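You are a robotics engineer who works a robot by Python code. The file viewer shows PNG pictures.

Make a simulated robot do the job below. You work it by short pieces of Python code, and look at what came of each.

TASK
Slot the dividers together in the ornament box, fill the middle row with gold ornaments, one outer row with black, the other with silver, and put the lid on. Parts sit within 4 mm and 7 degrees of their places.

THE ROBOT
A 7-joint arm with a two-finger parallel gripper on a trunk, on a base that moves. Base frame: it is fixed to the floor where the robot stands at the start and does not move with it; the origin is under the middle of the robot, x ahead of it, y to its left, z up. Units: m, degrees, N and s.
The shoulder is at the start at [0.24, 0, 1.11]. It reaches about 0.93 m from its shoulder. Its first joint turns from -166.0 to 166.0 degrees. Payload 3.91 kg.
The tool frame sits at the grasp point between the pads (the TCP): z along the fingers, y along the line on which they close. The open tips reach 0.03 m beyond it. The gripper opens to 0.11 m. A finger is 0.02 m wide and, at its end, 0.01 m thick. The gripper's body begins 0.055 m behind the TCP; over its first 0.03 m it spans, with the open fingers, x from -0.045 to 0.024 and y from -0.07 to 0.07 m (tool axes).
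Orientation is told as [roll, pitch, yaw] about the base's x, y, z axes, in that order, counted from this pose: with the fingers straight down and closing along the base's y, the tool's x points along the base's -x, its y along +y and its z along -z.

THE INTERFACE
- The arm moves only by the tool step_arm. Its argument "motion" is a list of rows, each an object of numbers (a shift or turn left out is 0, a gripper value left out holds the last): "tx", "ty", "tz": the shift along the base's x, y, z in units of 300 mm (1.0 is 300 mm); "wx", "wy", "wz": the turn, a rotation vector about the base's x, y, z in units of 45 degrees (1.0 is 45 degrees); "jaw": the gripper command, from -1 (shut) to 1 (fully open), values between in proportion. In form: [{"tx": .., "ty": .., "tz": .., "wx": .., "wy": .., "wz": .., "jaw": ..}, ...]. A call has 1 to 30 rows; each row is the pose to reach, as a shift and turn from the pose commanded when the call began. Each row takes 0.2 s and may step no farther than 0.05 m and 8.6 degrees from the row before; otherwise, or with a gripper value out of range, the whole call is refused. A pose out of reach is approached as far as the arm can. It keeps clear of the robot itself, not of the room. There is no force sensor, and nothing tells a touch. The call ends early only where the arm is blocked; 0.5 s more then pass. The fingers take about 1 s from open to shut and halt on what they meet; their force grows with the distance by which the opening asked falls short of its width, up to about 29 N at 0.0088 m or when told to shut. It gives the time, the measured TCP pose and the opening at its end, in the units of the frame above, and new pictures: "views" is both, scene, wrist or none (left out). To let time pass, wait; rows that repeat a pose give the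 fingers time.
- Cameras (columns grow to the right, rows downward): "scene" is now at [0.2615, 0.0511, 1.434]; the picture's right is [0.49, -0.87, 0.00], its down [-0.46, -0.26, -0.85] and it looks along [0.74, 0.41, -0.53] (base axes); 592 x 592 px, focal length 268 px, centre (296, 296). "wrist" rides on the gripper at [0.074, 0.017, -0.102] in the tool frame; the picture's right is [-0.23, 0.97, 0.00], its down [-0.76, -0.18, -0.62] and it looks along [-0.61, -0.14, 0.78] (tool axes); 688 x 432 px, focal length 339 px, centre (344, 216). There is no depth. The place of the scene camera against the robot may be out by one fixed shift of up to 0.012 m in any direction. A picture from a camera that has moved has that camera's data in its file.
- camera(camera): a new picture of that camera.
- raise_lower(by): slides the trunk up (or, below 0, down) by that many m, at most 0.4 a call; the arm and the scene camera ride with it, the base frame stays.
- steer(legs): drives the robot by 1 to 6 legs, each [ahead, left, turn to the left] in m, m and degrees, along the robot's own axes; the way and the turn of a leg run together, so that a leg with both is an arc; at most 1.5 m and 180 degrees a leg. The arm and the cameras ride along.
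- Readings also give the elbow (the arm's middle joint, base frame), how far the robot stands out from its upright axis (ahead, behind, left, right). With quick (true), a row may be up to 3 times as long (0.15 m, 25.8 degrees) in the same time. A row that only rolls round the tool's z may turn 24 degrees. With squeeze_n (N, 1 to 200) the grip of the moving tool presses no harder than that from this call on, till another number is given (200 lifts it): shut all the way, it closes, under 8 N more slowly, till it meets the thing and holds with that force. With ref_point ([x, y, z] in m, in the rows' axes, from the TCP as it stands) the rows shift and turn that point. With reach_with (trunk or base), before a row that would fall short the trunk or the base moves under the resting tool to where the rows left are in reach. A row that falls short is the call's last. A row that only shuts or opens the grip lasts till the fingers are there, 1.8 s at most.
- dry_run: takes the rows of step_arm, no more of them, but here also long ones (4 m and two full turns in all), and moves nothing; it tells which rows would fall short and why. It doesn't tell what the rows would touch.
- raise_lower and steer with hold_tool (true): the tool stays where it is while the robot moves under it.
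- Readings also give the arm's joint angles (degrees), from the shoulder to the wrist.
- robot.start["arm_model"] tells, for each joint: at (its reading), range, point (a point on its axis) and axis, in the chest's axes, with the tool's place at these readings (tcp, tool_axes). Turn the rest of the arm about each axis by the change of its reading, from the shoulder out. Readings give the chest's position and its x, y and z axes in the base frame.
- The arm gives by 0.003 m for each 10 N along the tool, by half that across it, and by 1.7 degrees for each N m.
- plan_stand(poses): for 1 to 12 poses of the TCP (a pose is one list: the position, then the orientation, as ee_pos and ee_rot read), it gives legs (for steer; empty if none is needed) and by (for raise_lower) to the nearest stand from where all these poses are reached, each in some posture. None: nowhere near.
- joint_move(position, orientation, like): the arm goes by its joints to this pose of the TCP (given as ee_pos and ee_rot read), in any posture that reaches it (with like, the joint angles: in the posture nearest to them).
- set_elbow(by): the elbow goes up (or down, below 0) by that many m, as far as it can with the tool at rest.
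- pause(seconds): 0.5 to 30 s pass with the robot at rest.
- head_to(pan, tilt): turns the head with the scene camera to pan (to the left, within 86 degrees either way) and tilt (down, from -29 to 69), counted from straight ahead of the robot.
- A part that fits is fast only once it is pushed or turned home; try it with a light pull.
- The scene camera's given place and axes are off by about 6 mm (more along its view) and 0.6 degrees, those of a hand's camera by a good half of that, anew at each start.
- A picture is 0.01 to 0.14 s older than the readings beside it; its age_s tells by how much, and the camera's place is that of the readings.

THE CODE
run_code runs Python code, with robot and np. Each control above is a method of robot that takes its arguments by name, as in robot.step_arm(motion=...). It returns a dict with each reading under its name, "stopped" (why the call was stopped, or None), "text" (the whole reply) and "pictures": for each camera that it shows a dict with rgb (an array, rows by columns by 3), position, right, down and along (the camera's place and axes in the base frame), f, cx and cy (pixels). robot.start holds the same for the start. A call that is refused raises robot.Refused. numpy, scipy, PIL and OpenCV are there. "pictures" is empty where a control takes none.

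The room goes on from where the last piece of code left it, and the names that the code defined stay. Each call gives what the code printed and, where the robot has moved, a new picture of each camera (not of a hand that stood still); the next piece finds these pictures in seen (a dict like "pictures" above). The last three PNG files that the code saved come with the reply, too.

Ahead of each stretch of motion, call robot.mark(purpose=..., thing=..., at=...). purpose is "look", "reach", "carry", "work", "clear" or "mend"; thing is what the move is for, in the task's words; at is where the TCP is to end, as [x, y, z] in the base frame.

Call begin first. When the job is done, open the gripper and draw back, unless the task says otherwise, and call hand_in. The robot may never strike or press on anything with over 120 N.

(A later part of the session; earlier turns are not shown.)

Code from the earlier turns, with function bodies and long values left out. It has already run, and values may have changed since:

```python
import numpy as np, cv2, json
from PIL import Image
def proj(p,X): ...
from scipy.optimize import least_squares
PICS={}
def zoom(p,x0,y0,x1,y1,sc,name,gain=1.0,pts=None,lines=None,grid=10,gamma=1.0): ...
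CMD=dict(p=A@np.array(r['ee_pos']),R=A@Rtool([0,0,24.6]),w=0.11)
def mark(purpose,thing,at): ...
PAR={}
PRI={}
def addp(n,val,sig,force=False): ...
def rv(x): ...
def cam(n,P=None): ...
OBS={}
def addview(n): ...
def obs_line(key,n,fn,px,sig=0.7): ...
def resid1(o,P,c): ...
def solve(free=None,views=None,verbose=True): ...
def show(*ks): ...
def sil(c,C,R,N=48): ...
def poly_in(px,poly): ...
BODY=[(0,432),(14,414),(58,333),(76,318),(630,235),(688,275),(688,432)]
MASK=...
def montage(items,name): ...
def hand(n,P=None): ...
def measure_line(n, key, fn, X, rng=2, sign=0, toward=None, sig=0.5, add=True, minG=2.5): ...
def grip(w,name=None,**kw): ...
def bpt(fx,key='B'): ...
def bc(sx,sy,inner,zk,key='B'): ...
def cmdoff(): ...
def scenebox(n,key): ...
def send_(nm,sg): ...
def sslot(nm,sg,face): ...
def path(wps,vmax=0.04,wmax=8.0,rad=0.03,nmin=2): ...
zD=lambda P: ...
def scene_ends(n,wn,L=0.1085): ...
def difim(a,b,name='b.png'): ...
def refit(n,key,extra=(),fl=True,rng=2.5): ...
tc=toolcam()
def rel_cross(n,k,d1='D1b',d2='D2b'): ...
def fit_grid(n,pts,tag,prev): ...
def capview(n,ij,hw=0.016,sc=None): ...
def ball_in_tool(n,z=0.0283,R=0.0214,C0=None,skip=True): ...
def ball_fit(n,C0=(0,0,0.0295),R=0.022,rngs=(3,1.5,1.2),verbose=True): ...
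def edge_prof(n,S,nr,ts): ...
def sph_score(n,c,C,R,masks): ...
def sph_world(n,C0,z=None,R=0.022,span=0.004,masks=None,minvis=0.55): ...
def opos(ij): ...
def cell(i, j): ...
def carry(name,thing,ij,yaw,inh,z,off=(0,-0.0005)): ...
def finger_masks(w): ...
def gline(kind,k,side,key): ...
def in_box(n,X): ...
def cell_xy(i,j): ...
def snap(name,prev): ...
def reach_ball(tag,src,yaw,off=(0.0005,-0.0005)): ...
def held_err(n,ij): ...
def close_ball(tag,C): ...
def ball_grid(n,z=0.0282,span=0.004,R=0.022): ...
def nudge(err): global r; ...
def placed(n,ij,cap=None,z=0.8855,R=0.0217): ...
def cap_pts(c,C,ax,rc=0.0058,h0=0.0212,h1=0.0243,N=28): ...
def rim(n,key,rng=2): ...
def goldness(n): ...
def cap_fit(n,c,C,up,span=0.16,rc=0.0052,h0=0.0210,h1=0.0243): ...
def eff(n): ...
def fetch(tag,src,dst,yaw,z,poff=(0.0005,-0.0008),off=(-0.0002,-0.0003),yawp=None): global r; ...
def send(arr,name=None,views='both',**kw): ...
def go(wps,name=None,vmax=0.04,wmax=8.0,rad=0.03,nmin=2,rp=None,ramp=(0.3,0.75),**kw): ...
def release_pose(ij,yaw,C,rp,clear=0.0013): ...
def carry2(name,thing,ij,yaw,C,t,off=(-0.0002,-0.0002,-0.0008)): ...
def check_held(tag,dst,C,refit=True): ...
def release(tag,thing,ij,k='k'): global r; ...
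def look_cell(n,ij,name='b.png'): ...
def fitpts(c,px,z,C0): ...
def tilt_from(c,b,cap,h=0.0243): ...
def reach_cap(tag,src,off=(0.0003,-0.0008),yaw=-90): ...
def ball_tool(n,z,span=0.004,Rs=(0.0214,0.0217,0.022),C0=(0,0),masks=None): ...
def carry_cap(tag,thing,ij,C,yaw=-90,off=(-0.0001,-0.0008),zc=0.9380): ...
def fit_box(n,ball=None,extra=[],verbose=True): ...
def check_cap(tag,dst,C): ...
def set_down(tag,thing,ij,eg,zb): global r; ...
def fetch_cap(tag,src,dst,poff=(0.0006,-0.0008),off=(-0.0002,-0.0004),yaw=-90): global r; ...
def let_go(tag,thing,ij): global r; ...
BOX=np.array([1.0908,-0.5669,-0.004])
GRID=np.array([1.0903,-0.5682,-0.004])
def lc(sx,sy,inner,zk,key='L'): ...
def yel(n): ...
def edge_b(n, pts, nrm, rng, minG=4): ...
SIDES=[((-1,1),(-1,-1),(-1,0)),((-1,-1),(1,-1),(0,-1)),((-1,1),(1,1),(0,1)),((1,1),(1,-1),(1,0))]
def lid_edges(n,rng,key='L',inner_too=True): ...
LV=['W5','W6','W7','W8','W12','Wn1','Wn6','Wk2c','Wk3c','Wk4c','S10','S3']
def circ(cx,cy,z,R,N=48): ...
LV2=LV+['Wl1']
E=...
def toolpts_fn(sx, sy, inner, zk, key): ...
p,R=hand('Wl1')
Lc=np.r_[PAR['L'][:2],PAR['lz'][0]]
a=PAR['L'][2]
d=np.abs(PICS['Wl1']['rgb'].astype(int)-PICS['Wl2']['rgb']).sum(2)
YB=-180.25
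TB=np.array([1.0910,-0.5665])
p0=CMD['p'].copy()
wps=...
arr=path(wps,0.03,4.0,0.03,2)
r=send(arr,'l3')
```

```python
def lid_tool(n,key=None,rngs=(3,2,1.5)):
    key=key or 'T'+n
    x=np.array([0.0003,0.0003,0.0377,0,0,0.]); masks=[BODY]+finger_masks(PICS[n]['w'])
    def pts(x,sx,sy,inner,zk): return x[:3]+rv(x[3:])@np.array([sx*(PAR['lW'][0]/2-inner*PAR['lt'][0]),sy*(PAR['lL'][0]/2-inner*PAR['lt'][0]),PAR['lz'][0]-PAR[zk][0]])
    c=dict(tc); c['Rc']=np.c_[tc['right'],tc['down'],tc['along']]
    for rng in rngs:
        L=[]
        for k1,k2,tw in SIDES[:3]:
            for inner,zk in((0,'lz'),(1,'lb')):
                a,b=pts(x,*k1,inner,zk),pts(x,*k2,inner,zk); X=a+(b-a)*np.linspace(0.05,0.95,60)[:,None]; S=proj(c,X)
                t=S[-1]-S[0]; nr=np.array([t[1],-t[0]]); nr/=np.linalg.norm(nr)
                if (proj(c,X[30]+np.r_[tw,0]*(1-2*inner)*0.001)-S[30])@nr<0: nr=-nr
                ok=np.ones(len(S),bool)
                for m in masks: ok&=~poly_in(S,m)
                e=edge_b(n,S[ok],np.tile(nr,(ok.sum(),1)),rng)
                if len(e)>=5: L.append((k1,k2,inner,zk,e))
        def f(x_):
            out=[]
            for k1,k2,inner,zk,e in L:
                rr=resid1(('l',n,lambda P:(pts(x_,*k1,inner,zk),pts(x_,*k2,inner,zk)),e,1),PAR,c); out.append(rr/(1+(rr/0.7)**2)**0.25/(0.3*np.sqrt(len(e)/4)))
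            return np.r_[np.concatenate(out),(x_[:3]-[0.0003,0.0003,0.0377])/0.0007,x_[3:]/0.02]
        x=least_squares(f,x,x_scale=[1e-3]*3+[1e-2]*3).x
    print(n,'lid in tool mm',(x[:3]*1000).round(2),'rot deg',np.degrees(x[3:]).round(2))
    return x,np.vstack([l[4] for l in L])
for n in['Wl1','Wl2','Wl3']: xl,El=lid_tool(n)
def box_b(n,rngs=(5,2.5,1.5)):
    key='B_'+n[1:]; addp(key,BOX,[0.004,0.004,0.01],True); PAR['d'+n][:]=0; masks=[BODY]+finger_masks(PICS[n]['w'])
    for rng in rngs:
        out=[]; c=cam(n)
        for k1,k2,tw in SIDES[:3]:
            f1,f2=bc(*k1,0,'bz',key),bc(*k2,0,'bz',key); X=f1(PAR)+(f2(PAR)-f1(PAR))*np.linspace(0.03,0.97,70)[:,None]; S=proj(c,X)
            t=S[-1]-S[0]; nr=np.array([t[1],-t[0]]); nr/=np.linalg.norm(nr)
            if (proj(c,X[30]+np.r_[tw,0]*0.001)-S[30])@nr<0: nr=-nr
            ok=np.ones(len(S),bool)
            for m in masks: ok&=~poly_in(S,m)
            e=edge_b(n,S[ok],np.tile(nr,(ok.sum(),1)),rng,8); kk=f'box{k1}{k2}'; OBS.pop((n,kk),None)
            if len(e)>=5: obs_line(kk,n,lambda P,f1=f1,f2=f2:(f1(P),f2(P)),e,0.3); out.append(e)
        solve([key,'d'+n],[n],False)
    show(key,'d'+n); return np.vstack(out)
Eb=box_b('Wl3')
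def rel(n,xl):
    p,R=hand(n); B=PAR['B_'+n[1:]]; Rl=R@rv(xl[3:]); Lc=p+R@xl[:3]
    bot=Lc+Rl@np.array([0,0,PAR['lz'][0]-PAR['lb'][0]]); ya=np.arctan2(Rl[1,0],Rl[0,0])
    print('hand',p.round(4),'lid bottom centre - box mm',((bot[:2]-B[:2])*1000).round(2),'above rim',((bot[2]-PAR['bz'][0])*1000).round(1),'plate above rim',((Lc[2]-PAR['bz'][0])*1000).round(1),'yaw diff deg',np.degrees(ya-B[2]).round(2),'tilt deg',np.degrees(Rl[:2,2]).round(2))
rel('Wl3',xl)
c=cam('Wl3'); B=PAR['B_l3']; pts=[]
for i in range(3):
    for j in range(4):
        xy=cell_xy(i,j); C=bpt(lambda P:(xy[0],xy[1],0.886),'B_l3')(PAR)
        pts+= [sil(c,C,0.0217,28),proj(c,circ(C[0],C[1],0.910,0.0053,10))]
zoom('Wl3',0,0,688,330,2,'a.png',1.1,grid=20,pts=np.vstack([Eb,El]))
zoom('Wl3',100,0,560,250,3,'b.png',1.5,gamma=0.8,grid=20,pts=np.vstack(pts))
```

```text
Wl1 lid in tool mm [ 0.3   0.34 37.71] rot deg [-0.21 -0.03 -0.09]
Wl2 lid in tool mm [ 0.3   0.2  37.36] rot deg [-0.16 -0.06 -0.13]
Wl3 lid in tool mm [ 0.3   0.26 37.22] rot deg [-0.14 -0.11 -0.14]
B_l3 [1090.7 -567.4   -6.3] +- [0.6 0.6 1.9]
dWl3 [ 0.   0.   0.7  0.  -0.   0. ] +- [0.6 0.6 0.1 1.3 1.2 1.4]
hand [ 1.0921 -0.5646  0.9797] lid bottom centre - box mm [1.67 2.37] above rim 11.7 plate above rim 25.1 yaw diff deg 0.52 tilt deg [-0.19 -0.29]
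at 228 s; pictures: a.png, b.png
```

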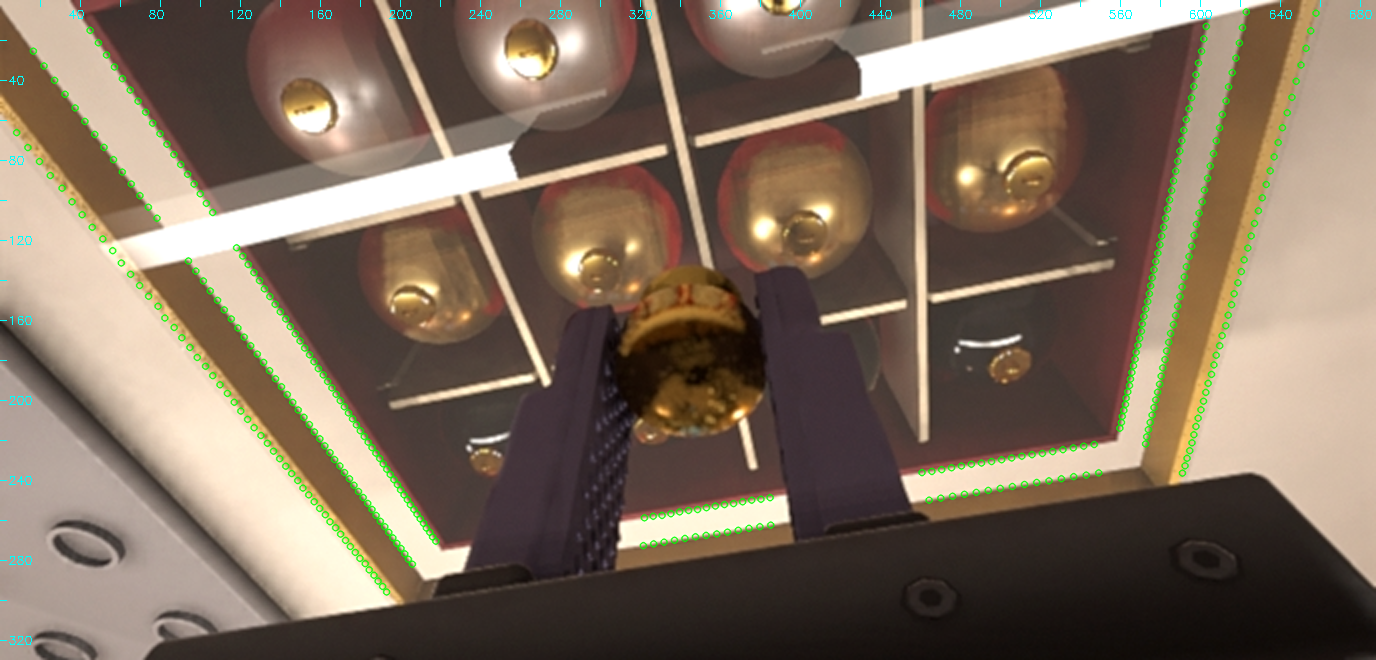

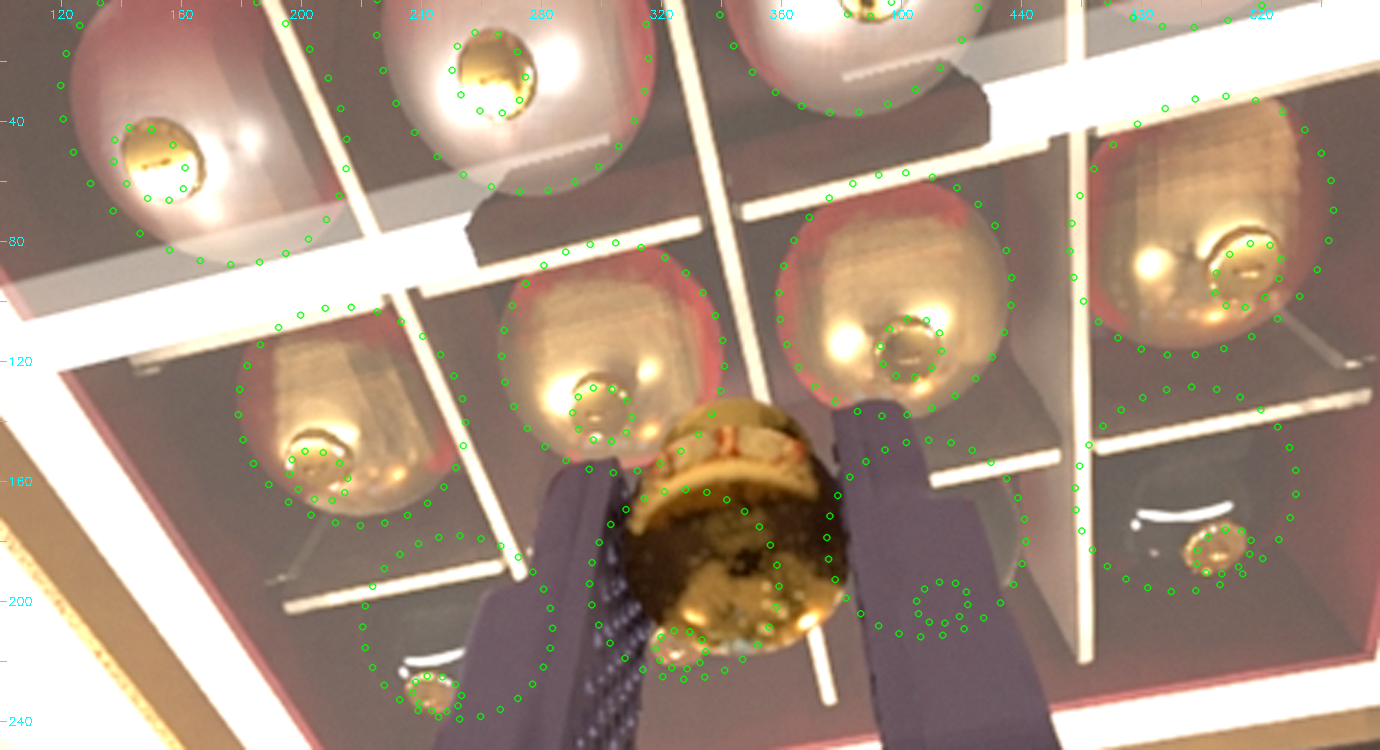

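```python
p0=CMD['p'].copy(); p1=p0+np.array([-0.0013,-0.0019,-0.008]); y1=CMD['yaw']-0.45
r=send([np.r_[p0+(p1-p0)*[0.8,0.8,0.55],y1,0],np.r_[p1,y1,0]],'l4'); addview('Wl4')
xl,El=lid_tool('Wl4'); Eb=box_b('Wl4'); rel('Wl4',xl)
zoom('Wl4',0,0,688,330,2,'a.png',1.1,grid=20,pts=np.vstack([Eb,El]))
```

```text
l4 t 228.5 cmd [ 1.0897 -0.5684  0.97  ] -180.7 err mm [1.6 1.3 0.4] deg [-0.1  0.2  0.4] w 0.0287 q [55.0, 92.8, -86.9, 69.3, -88.6, 94.1, 14.5] chest z 1.1315 
Wl4 lid in tool mm [ 0.3   0.22 37.19] rot deg [-0.14 -0.11 -0.15]
B_l4 [1090.5 -566.9   -5.7] +- [0.6 0.6 1.9]
dWl4 [0.  0.  0.4 0.1 0.1 0. ] +- [0.6 0.6 0.1 1.2 1.1 1.4]
hand [ 1.0907 -0.567   0.9711] lid bottom centre - box mm [ 0.39 -0.43] above rim 3.1 plate above rim 16.6 yaw diff deg 0.03 tilt deg [-0.22 -0.26]
at 228 s; pictures: scene, wrist, a.png
```

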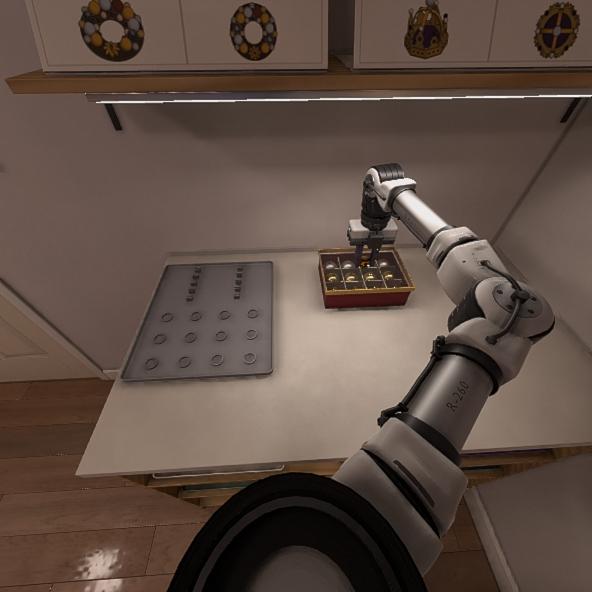

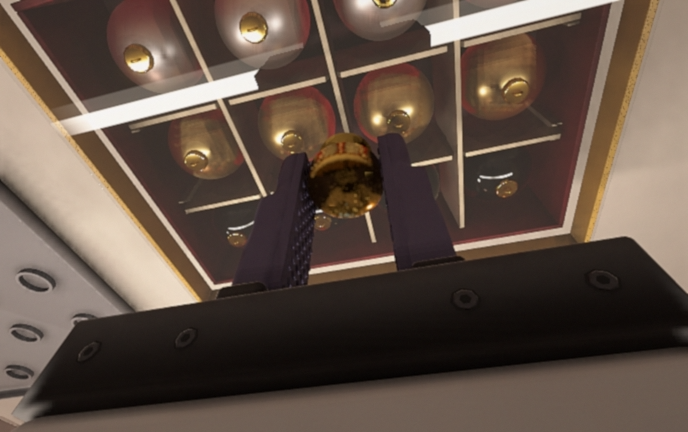

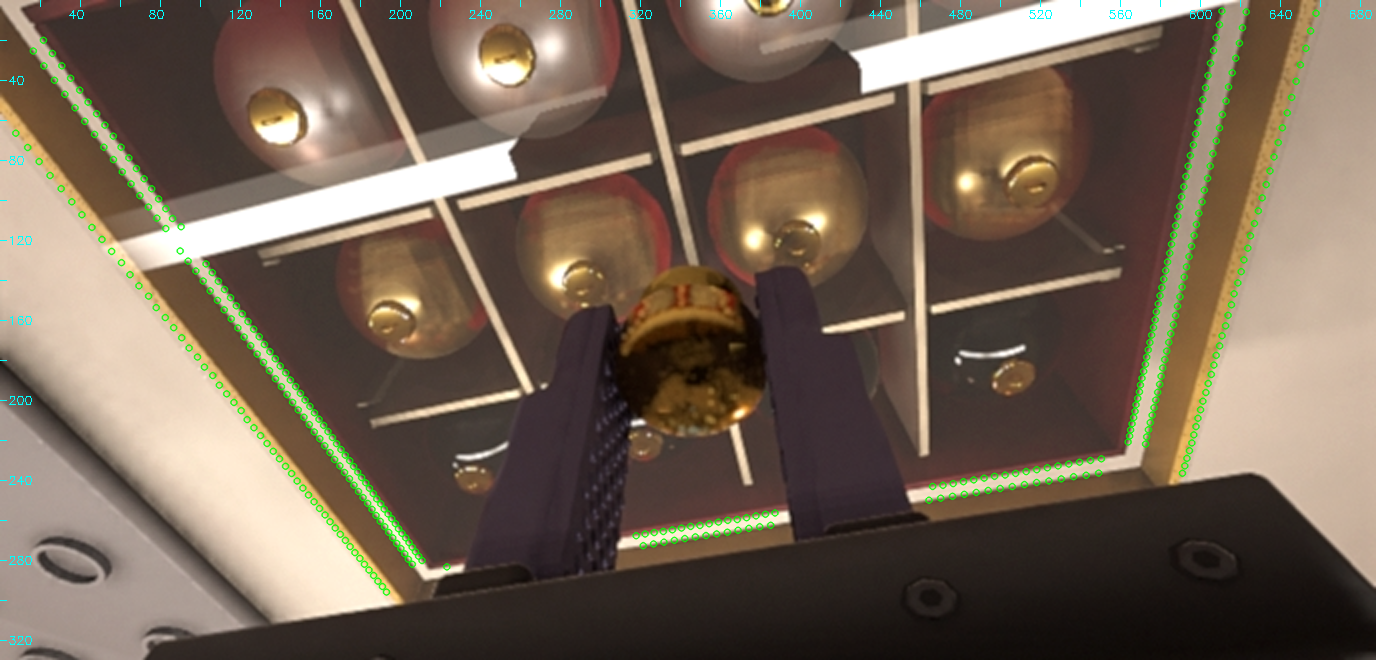

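```python
p0=CMD['p'].copy(); y=CMD['yaw']
rows=[np.r_[p0[0]-0.0001,p0[1]+0.0002,z,y,0] for z in(0.9675,0.9645,0.961,0.958,0.956)]
r=send(rows,'l5'); addview('Wl5'); addview('Sl5')
xl,El=lid_tool('Wl5')
zoom('Wl5',0,0,688,330,2,'a.png',1.2,grid=20); zoom('Sl5',305,225,425,320,9,'b.png',1.5,gamma=0.8)
```

```text
l5 t 229.6 cmd [ 1.0896 -0.5682  0.956 ] -180.7 err mm [1.4 0.5 2. ] deg [-0.2  0.2  0.4] w 0.0287 q [55.2, 91.8, -87.6, 69.7, -89.3, 93.1, 14.7] chest z 1.1314 
Wl5 lid in tool mm [ 0.3   0.4  37.21] rot deg [-0.09 -0.06 -0.18]
at 230 s; pictures: scene, wrist, a.png, b.png
```

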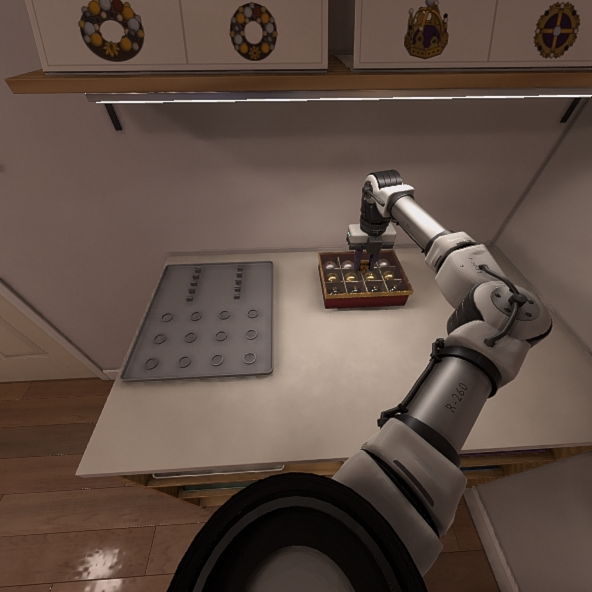

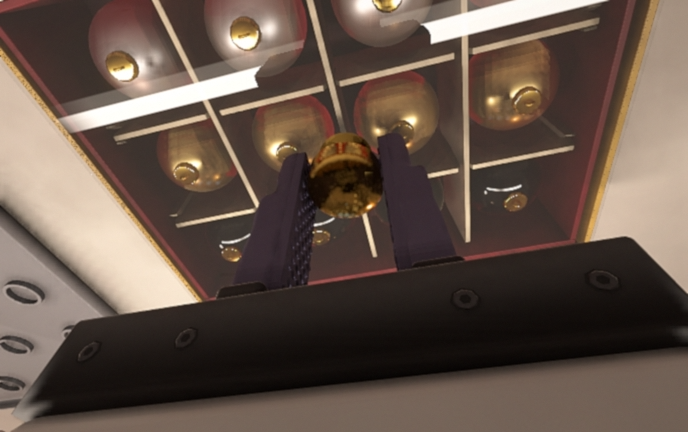

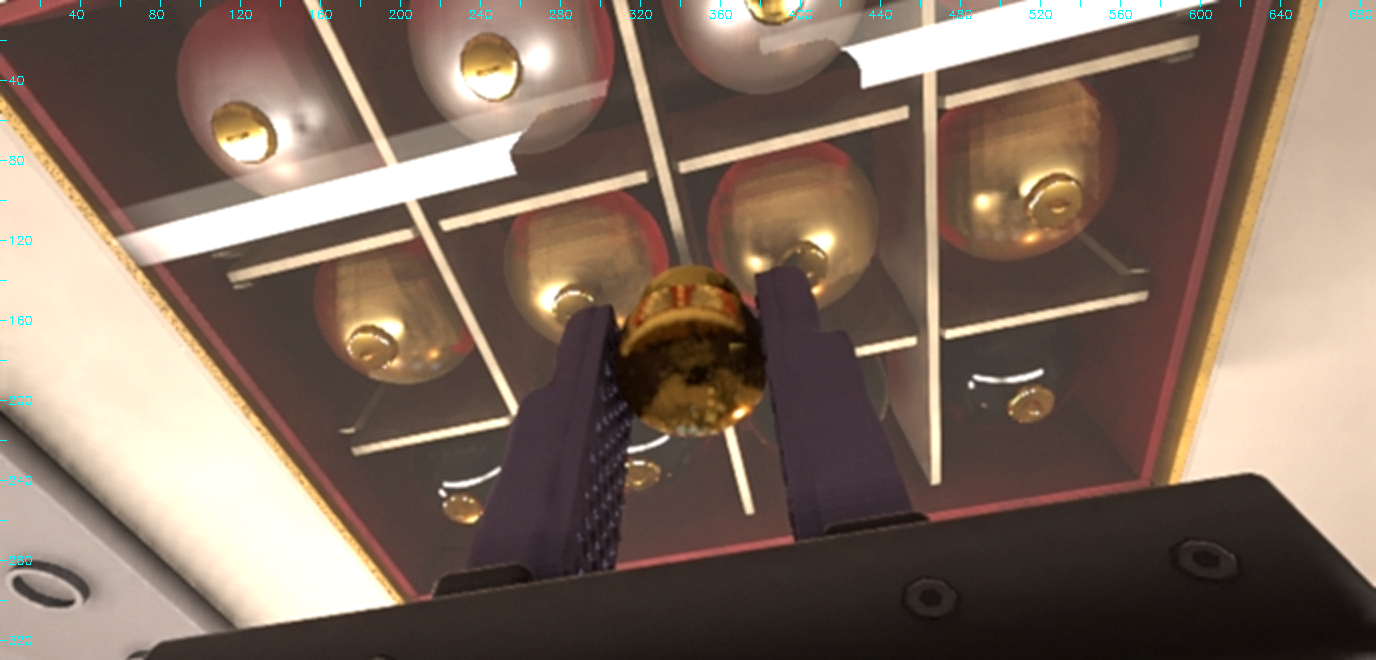

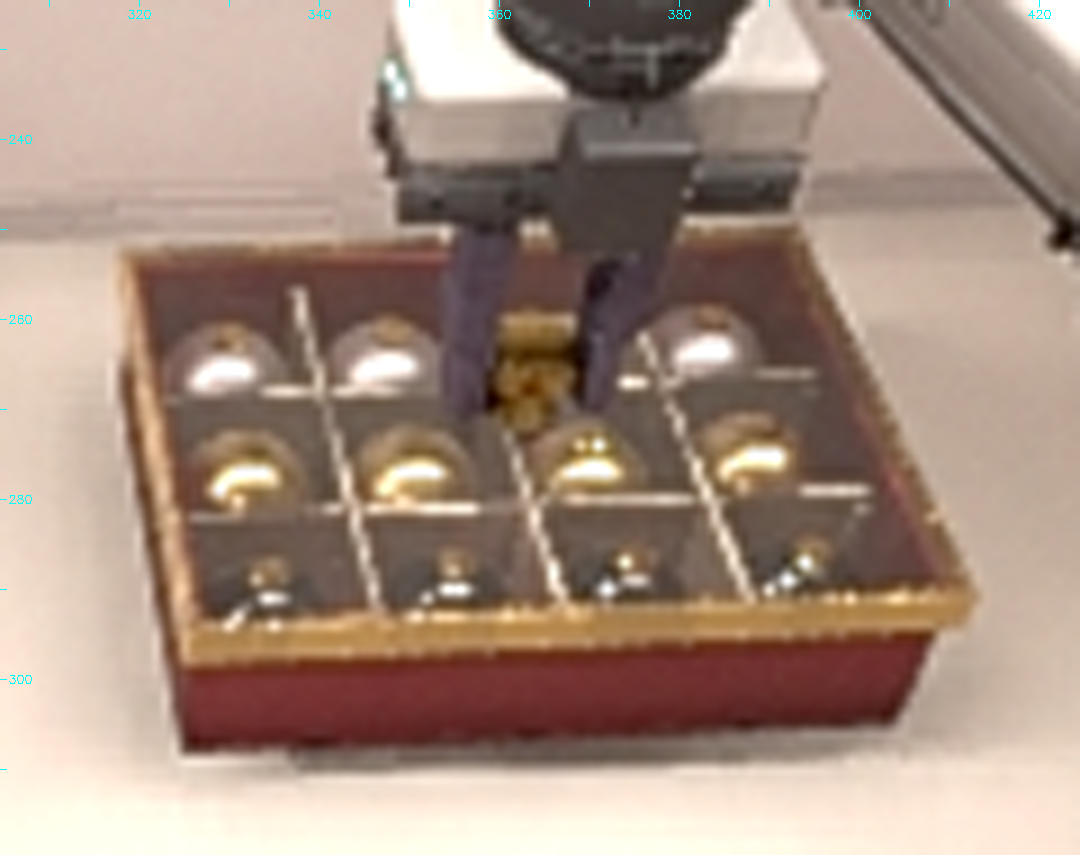

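```python
p0=CMD['p'].copy(); y=CMD['yaw']
mark('work','lid',(p0[0],p0[1],0.9505))
rows=[np.r_[p0[0],p0[1],z,y,0] for z in(0.954,0.952,0.9503)]
r=send(rows,'l6'); addview('Wl6'); addview('Sl6')
xl,El=lid_tool('Wl6')
def grid_fit(n,rngs=(4,2.5,1.5)):
    w='W'+n; gk='G_'+n; addview(w); PAR['d'+w][:]=0; addp(gk,GRID,[0.004,0.004,0.004],True)
    PRI['d'+w]=(np.zeros(6),np.r_[0.0006,0.0006,0.003,[np.radians(0.08)]*3])
    MASK[w]=[BODY]+finger_masks(PICS[w]['w'])+[[(300,125),(390,125),(390,225),(300,225)],[(40,100),(688,-30),(688,10),(40,145)]]
    for rng in rngs:
        for k in [k for k in OBS if k[0]==w]: del OBS[k]
        E=[]
        for kind,ks in(('L',(-1,1)),('S',(-1,0,1))):
            for k in ks:
                for side in(1,-1):
                    f1,f2=gline(kind,k,side,gk); X=f1(PAR)+(f2(PAR)-f1(PAR))*np.linspace(0,1,41)[:,None]
                    E.append(measure_line(w,f'{kind}{k}{side}',lambda P,f1=f1,f2=f2:(f1(P),f2(P)),X,rng,-1,(side,0,0) if kind=='L' else (0,side,0),minG=6))
        solve([gk,'d'+w],[w],False)
    p,R=hand(w); print(n,'grid',(PAR[gk]*1000).round(1),'hand',p.round(4),'cmd z',PICS[w]['cp'][2].round(4),'hand-grid',((p[:2]-PAR[gk][:2])*1000).round(1))
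for n in['l3','l4','l5','l6']: grid_fit(n)
zoom('Wl6',0,0,688,330,2,'a.png',1.2,grid=20); zoom('Sl6',305,225,425,320,9,'b.png',1.5,gamma=0.8)
```

```text
l6 t 230.4 cmd [ 1.0896 -0.5682  0.9503] -180.7 err mm [ 0.3 -0.   3. ] deg [0.1 0.2 0.3] w 0.0287 q [55.4, 91.4, -87.7, 69.9, -89.3, 92.7, 14.7] chest z 1.1317 
Wl6 lid in tool mm [ 0.3   0.39 37.13] rot deg [ 0.02 -0.04 -0.15]
l3 grid [1091.4 -568.4   -4.7] hand [ 1.0921 -0.5647  0.9772] cmd z 0.978 hand-grid [0.8 3.7]
l4 grid [1091.2 -567.9   -4.4] hand [ 1.0907 -0.567   0.9686] cmd z 0.97 hand-grid [-0.5  0.9]
l5 grid [1091.3 -568.1   -3.5] hand [ 1.0908 -0.5675  0.9555] cmd z 0.956 hand-grid [-0.5  0.6]
l6 grid [1091.5 -568.3   -4. ] hand [ 1.0901 -0.5678  0.9518] cmd z 0.9503 hand-grid [-1.4  0.5]
at 230 s; pictures: scene, wrist, a.png, b.png
```

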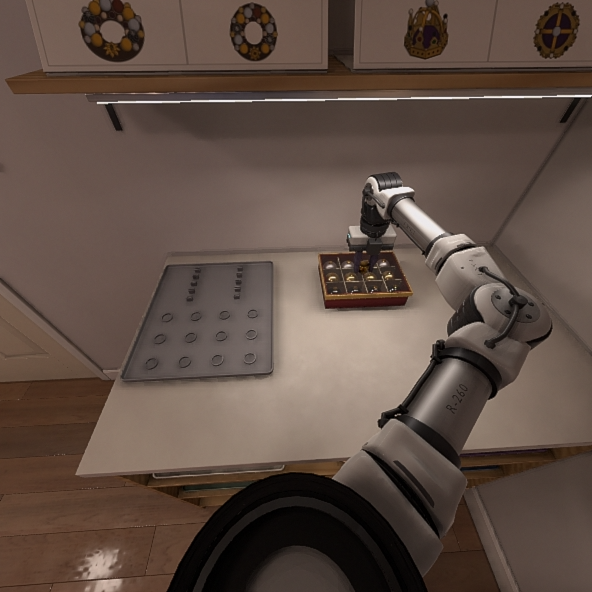

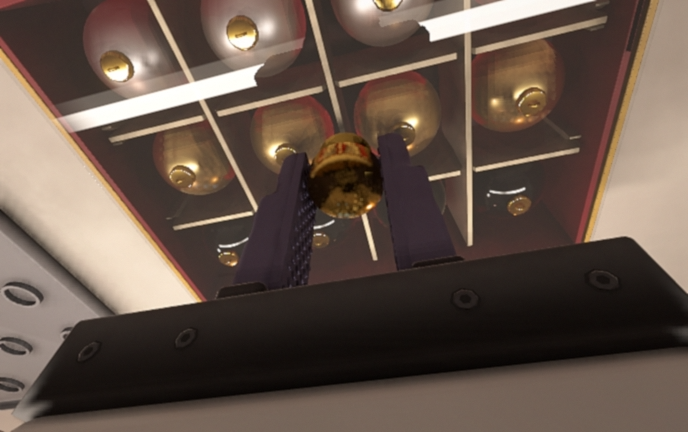

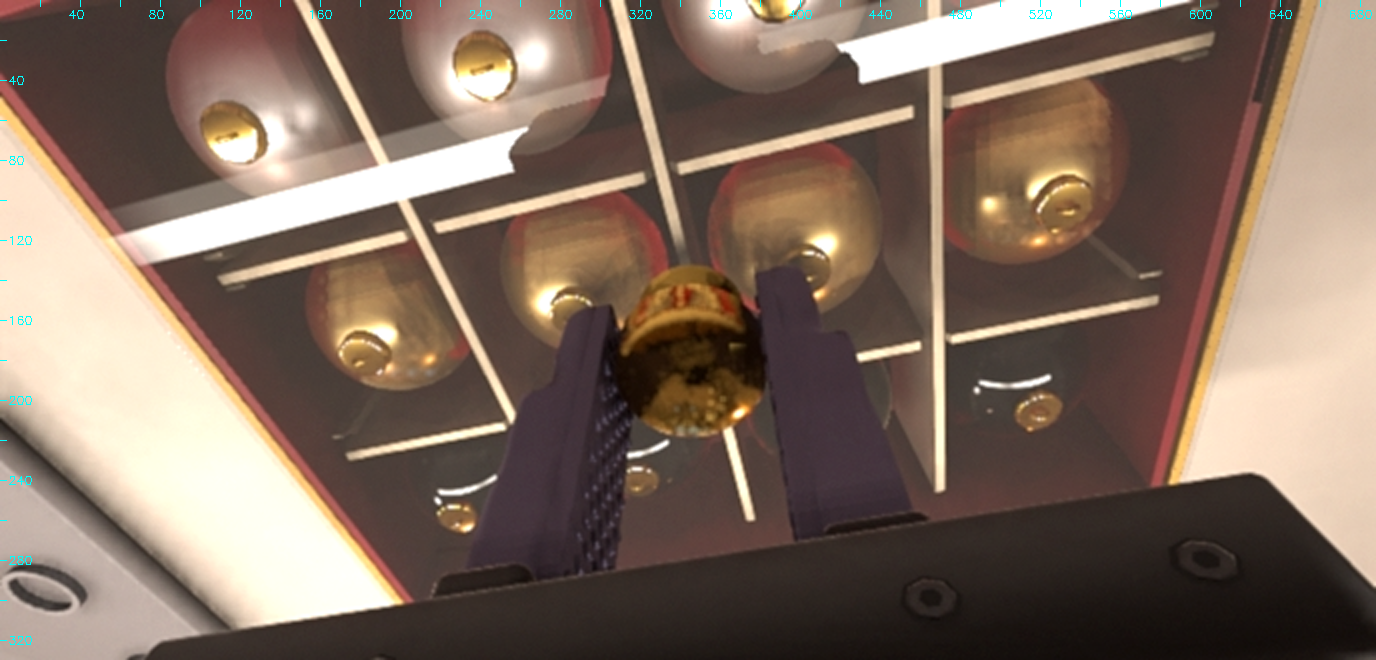

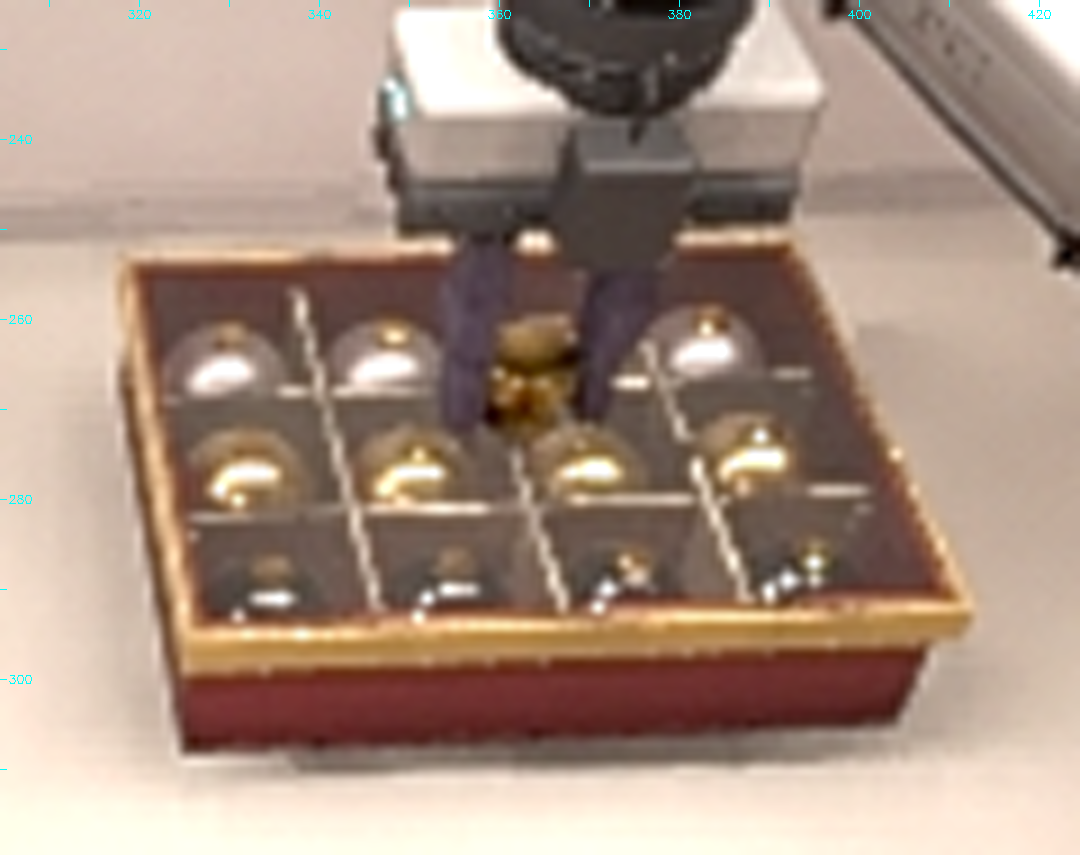

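```python
p0=CMD['p'].copy(); y=CMD['yaw']
mark('clear','lid',(p0[0],p0[1],1.025))
rows=[np.r_[p0[0],p0[1],0.9525,y,0],np.r_[p0[0],p0[1],0.9525,y,0.052]]+[np.r_[p0[0],p0[1],z,y,0.052] for z in(0.962,0.982,1.008,1.025)]
r=send(rows,'l7'); addview('Wl7'); addview('Sl7')
zoom('Wl7',60,0,620,300,3,'a.png',1.3,grid=20,gamma=0.85); zoom('Sl7',305,225,425,320,9,'b.png',1.5,gamma=0.8)
```

```text
l7 t 232.5 cmd [ 1.0896 -0.5682  1.025 ] -180.7 err mm [-0.5 -0.1  1.2] deg [0.1 0.2 0.3] w 0.0519 q [54.6, 97.1, -84.3, 67.7, -85.4, 98.0, 13.9] chest z 1.1314
at 233 s; pictures: scene, wrist, a.png, b.png
```

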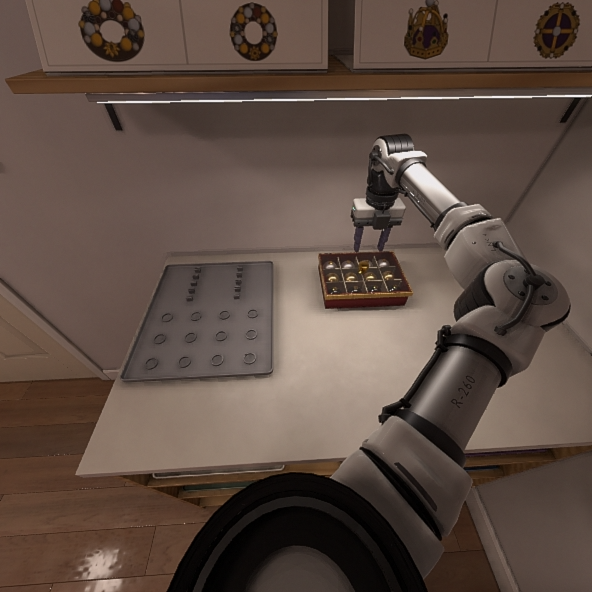

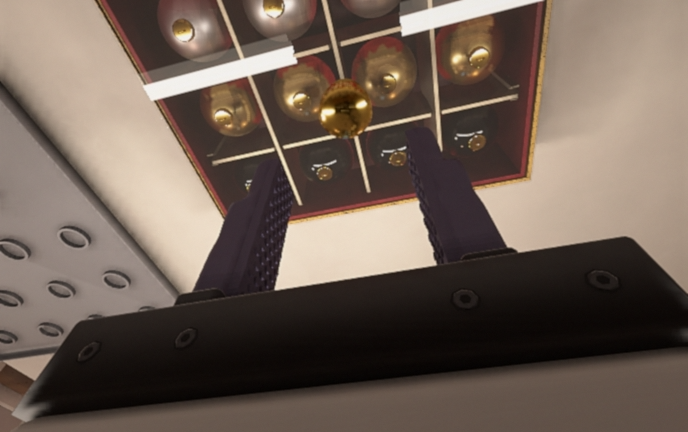

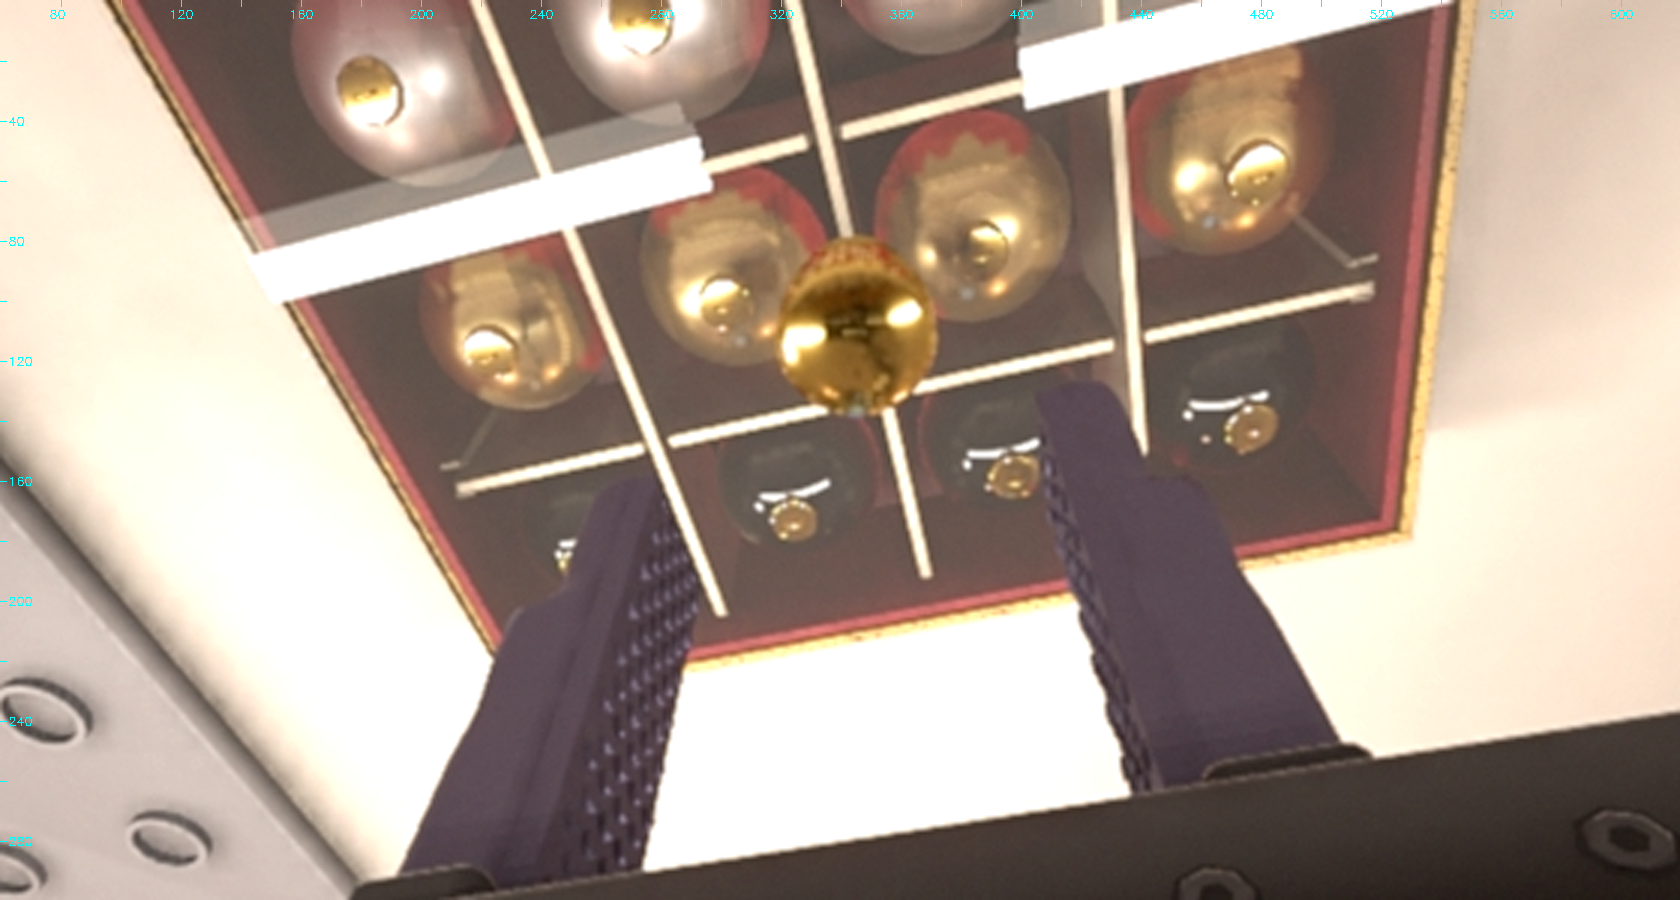

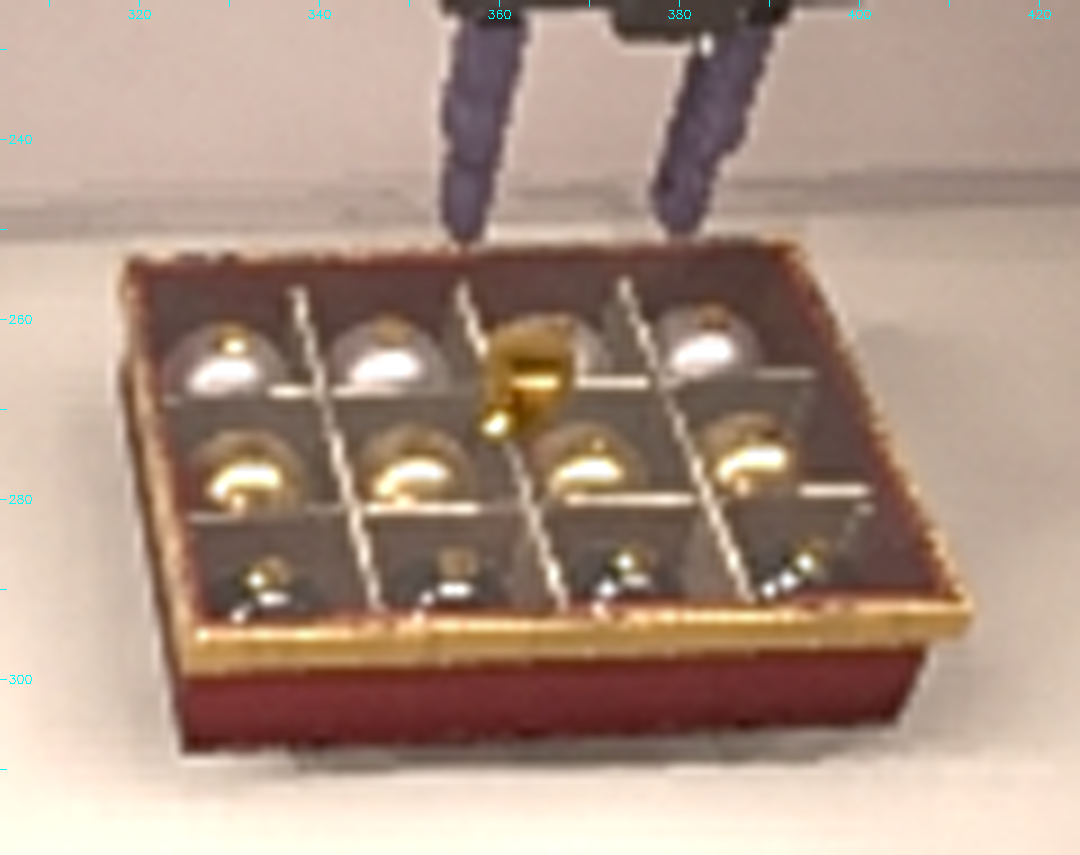

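```python
grid_fit('l7')
n='Wl7'; c=cam(n); G=PAR['G_l7']; Bx=np.array([G[0]-0.0006,G[1]+0.0010,-0.005]); addp('Bfin',Bx,0.001,True)
# lid outline (outer top edges) with the lid's height free
addp('Lf',Bx,[0.004,0.004,0.02],True); addp('lzf',0.9175,0.004,True); masks=[BODY]+finger_masks(PICS[n]['w'])
for k in [k for k in OBS if k[0]==n]: del OBS[k]
for rng in(3,2,1.5):
    for k1,k2,tw in SIDES[:3]:
        f1,f2=lc(*k1,0,'lzf','Lf'),lc(*k2,0,'lzf','Lf'); X=f1(PAR)+(f2(PAR)-f1(PAR))*np.linspace(0.03,0.97,70)[:,None]; S=proj(c,X)
        t=S[-1]-S[0]; nr=np.array([t[1],-t[0]]); nr/=np.linalg.norm(nr)
        if (proj(c,X[30]+np.r_[tw,0]*0.001)-S[30])@nr<0: nr=-nr
        ok=np.ones(len(S),bool)
        for m in masks: ok&=~poly_in(S,m)
        e=edge_b(n,S[ok],np.tile(nr,(ok.sum(),1)),rng,8); obs_line(f'lf{k1}{k2}',n,lambda P,f1=f1,f2=f2:(f1(P),f2(P)),e,0.3)
    solve(['Lf','lzf'],[n],False)
show('Lf','lzf','Bfin')
pts=[]
for i in range(3):
    for j in range(4):
        xy=cell_xy(i,j); C=bpt(lambda P:(xy[0],xy[1],0.8845),'Bfin')(PAR)
        pts+= [sil(c,C,0.0217,24),proj(c,circ(C[0],C[1],0.9085,0.0053,8))]
zoom('Wl7',120,0,540,230,3,'a.png',1.5,gamma=0.8,grid=20,pts=np.vstack(pts))
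p0=CMD['p'].copy(); mark('clear','lid',(0.93,-0.64,1.05))
r=go([(0.93,-0.64,1.05,CMD['yaw']+10,0.09)],'l8',vmax=0.04)
zoom('Sl8',305,235,425,320,9,'b.png',1.5,gamma=0.8)
```

```text
l7 grid [1091.4 -568.3   -4.5] hand [ 1.0893 -0.5678  1.0236] cmd z 1.025 hand-grid [-2.1  0.5]
Lf [1089.9 -568.2   -7.6] +- [0.2 0.1 1.6]
lzf [913.6] +- [0.1]
Bfin [1090.8 -567.3   -5. ] +- [ 0. -0. -0.]
l8 t 234.2 cmd [ 0.93 -0.64  1.05] -170.7 err mm [-0.8  0.   1.2] deg [ 0.  -0.2  0.2] w 0.0897 q [82.9, 99.0, -80.0, 95.7, -79.9, 98.8, 4.6] chest z 1.1328
at 234 s; pictures: scene, wrist, a.png, b.png
```

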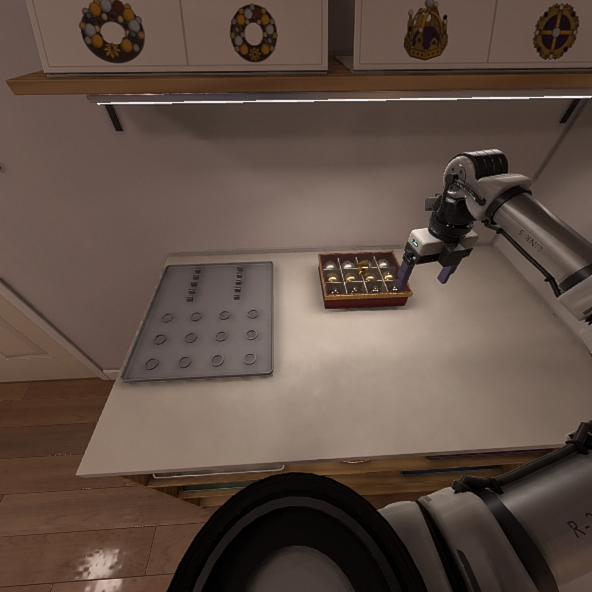

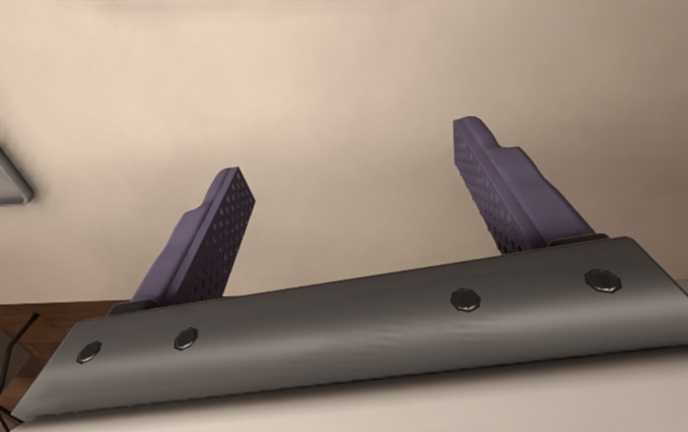

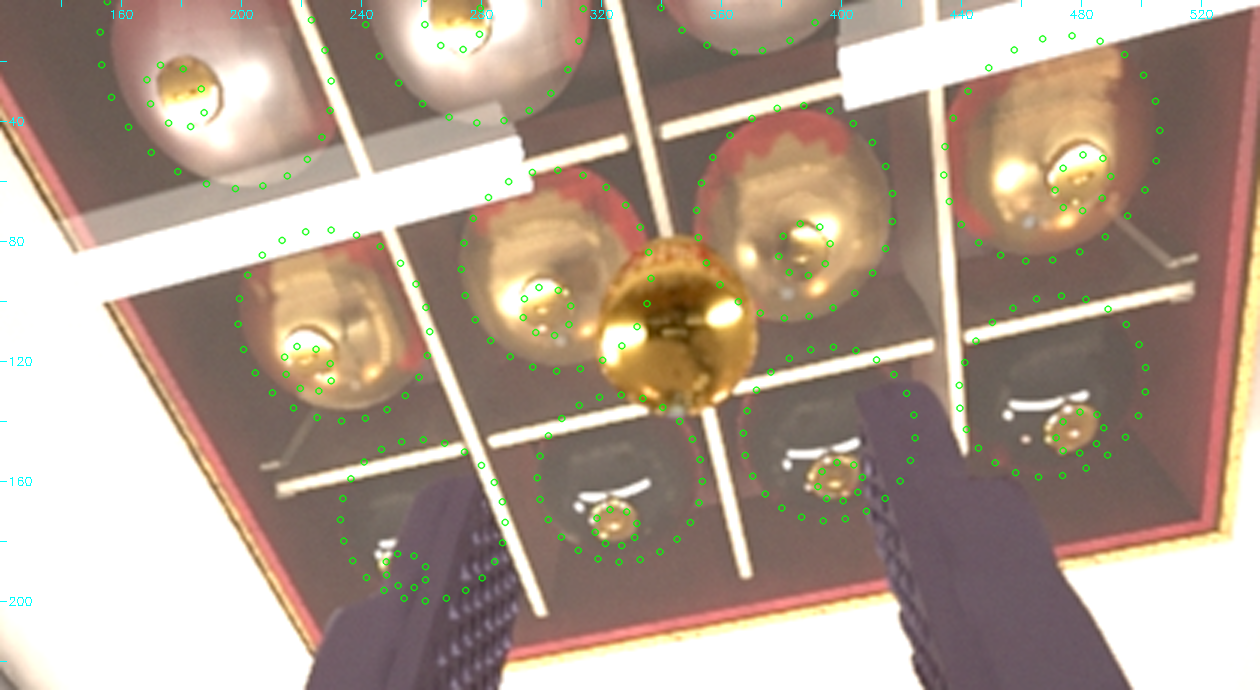

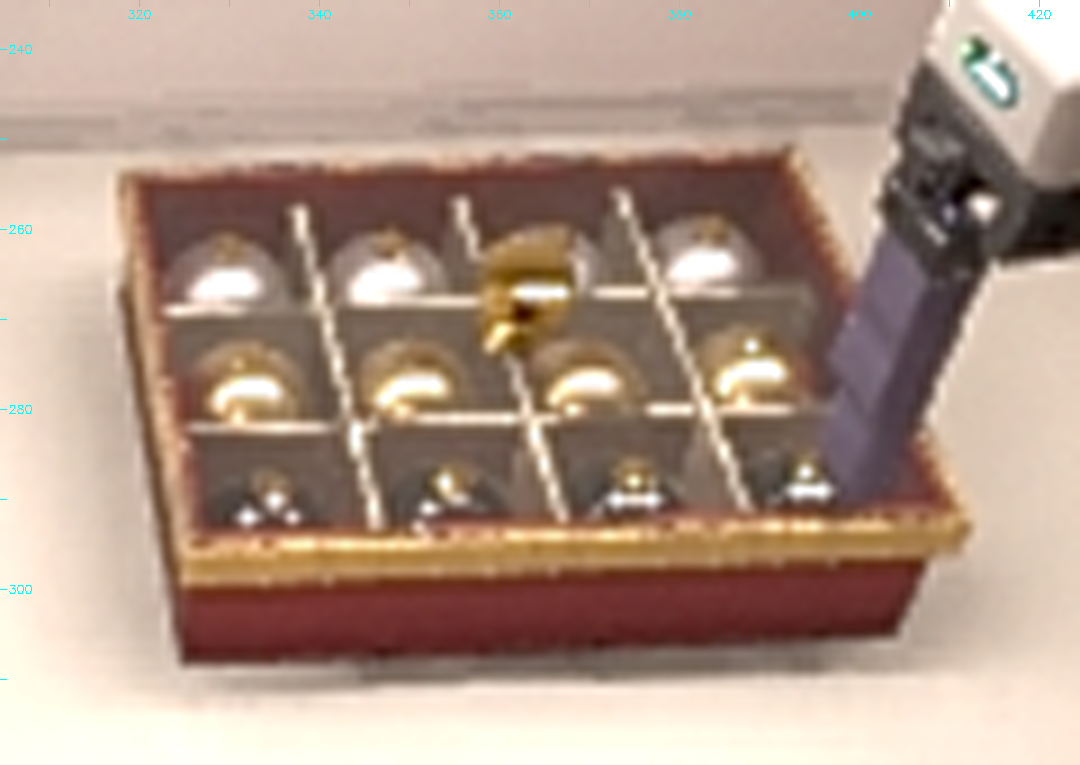

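Request:
hand_in()

```text
Handed in.
```

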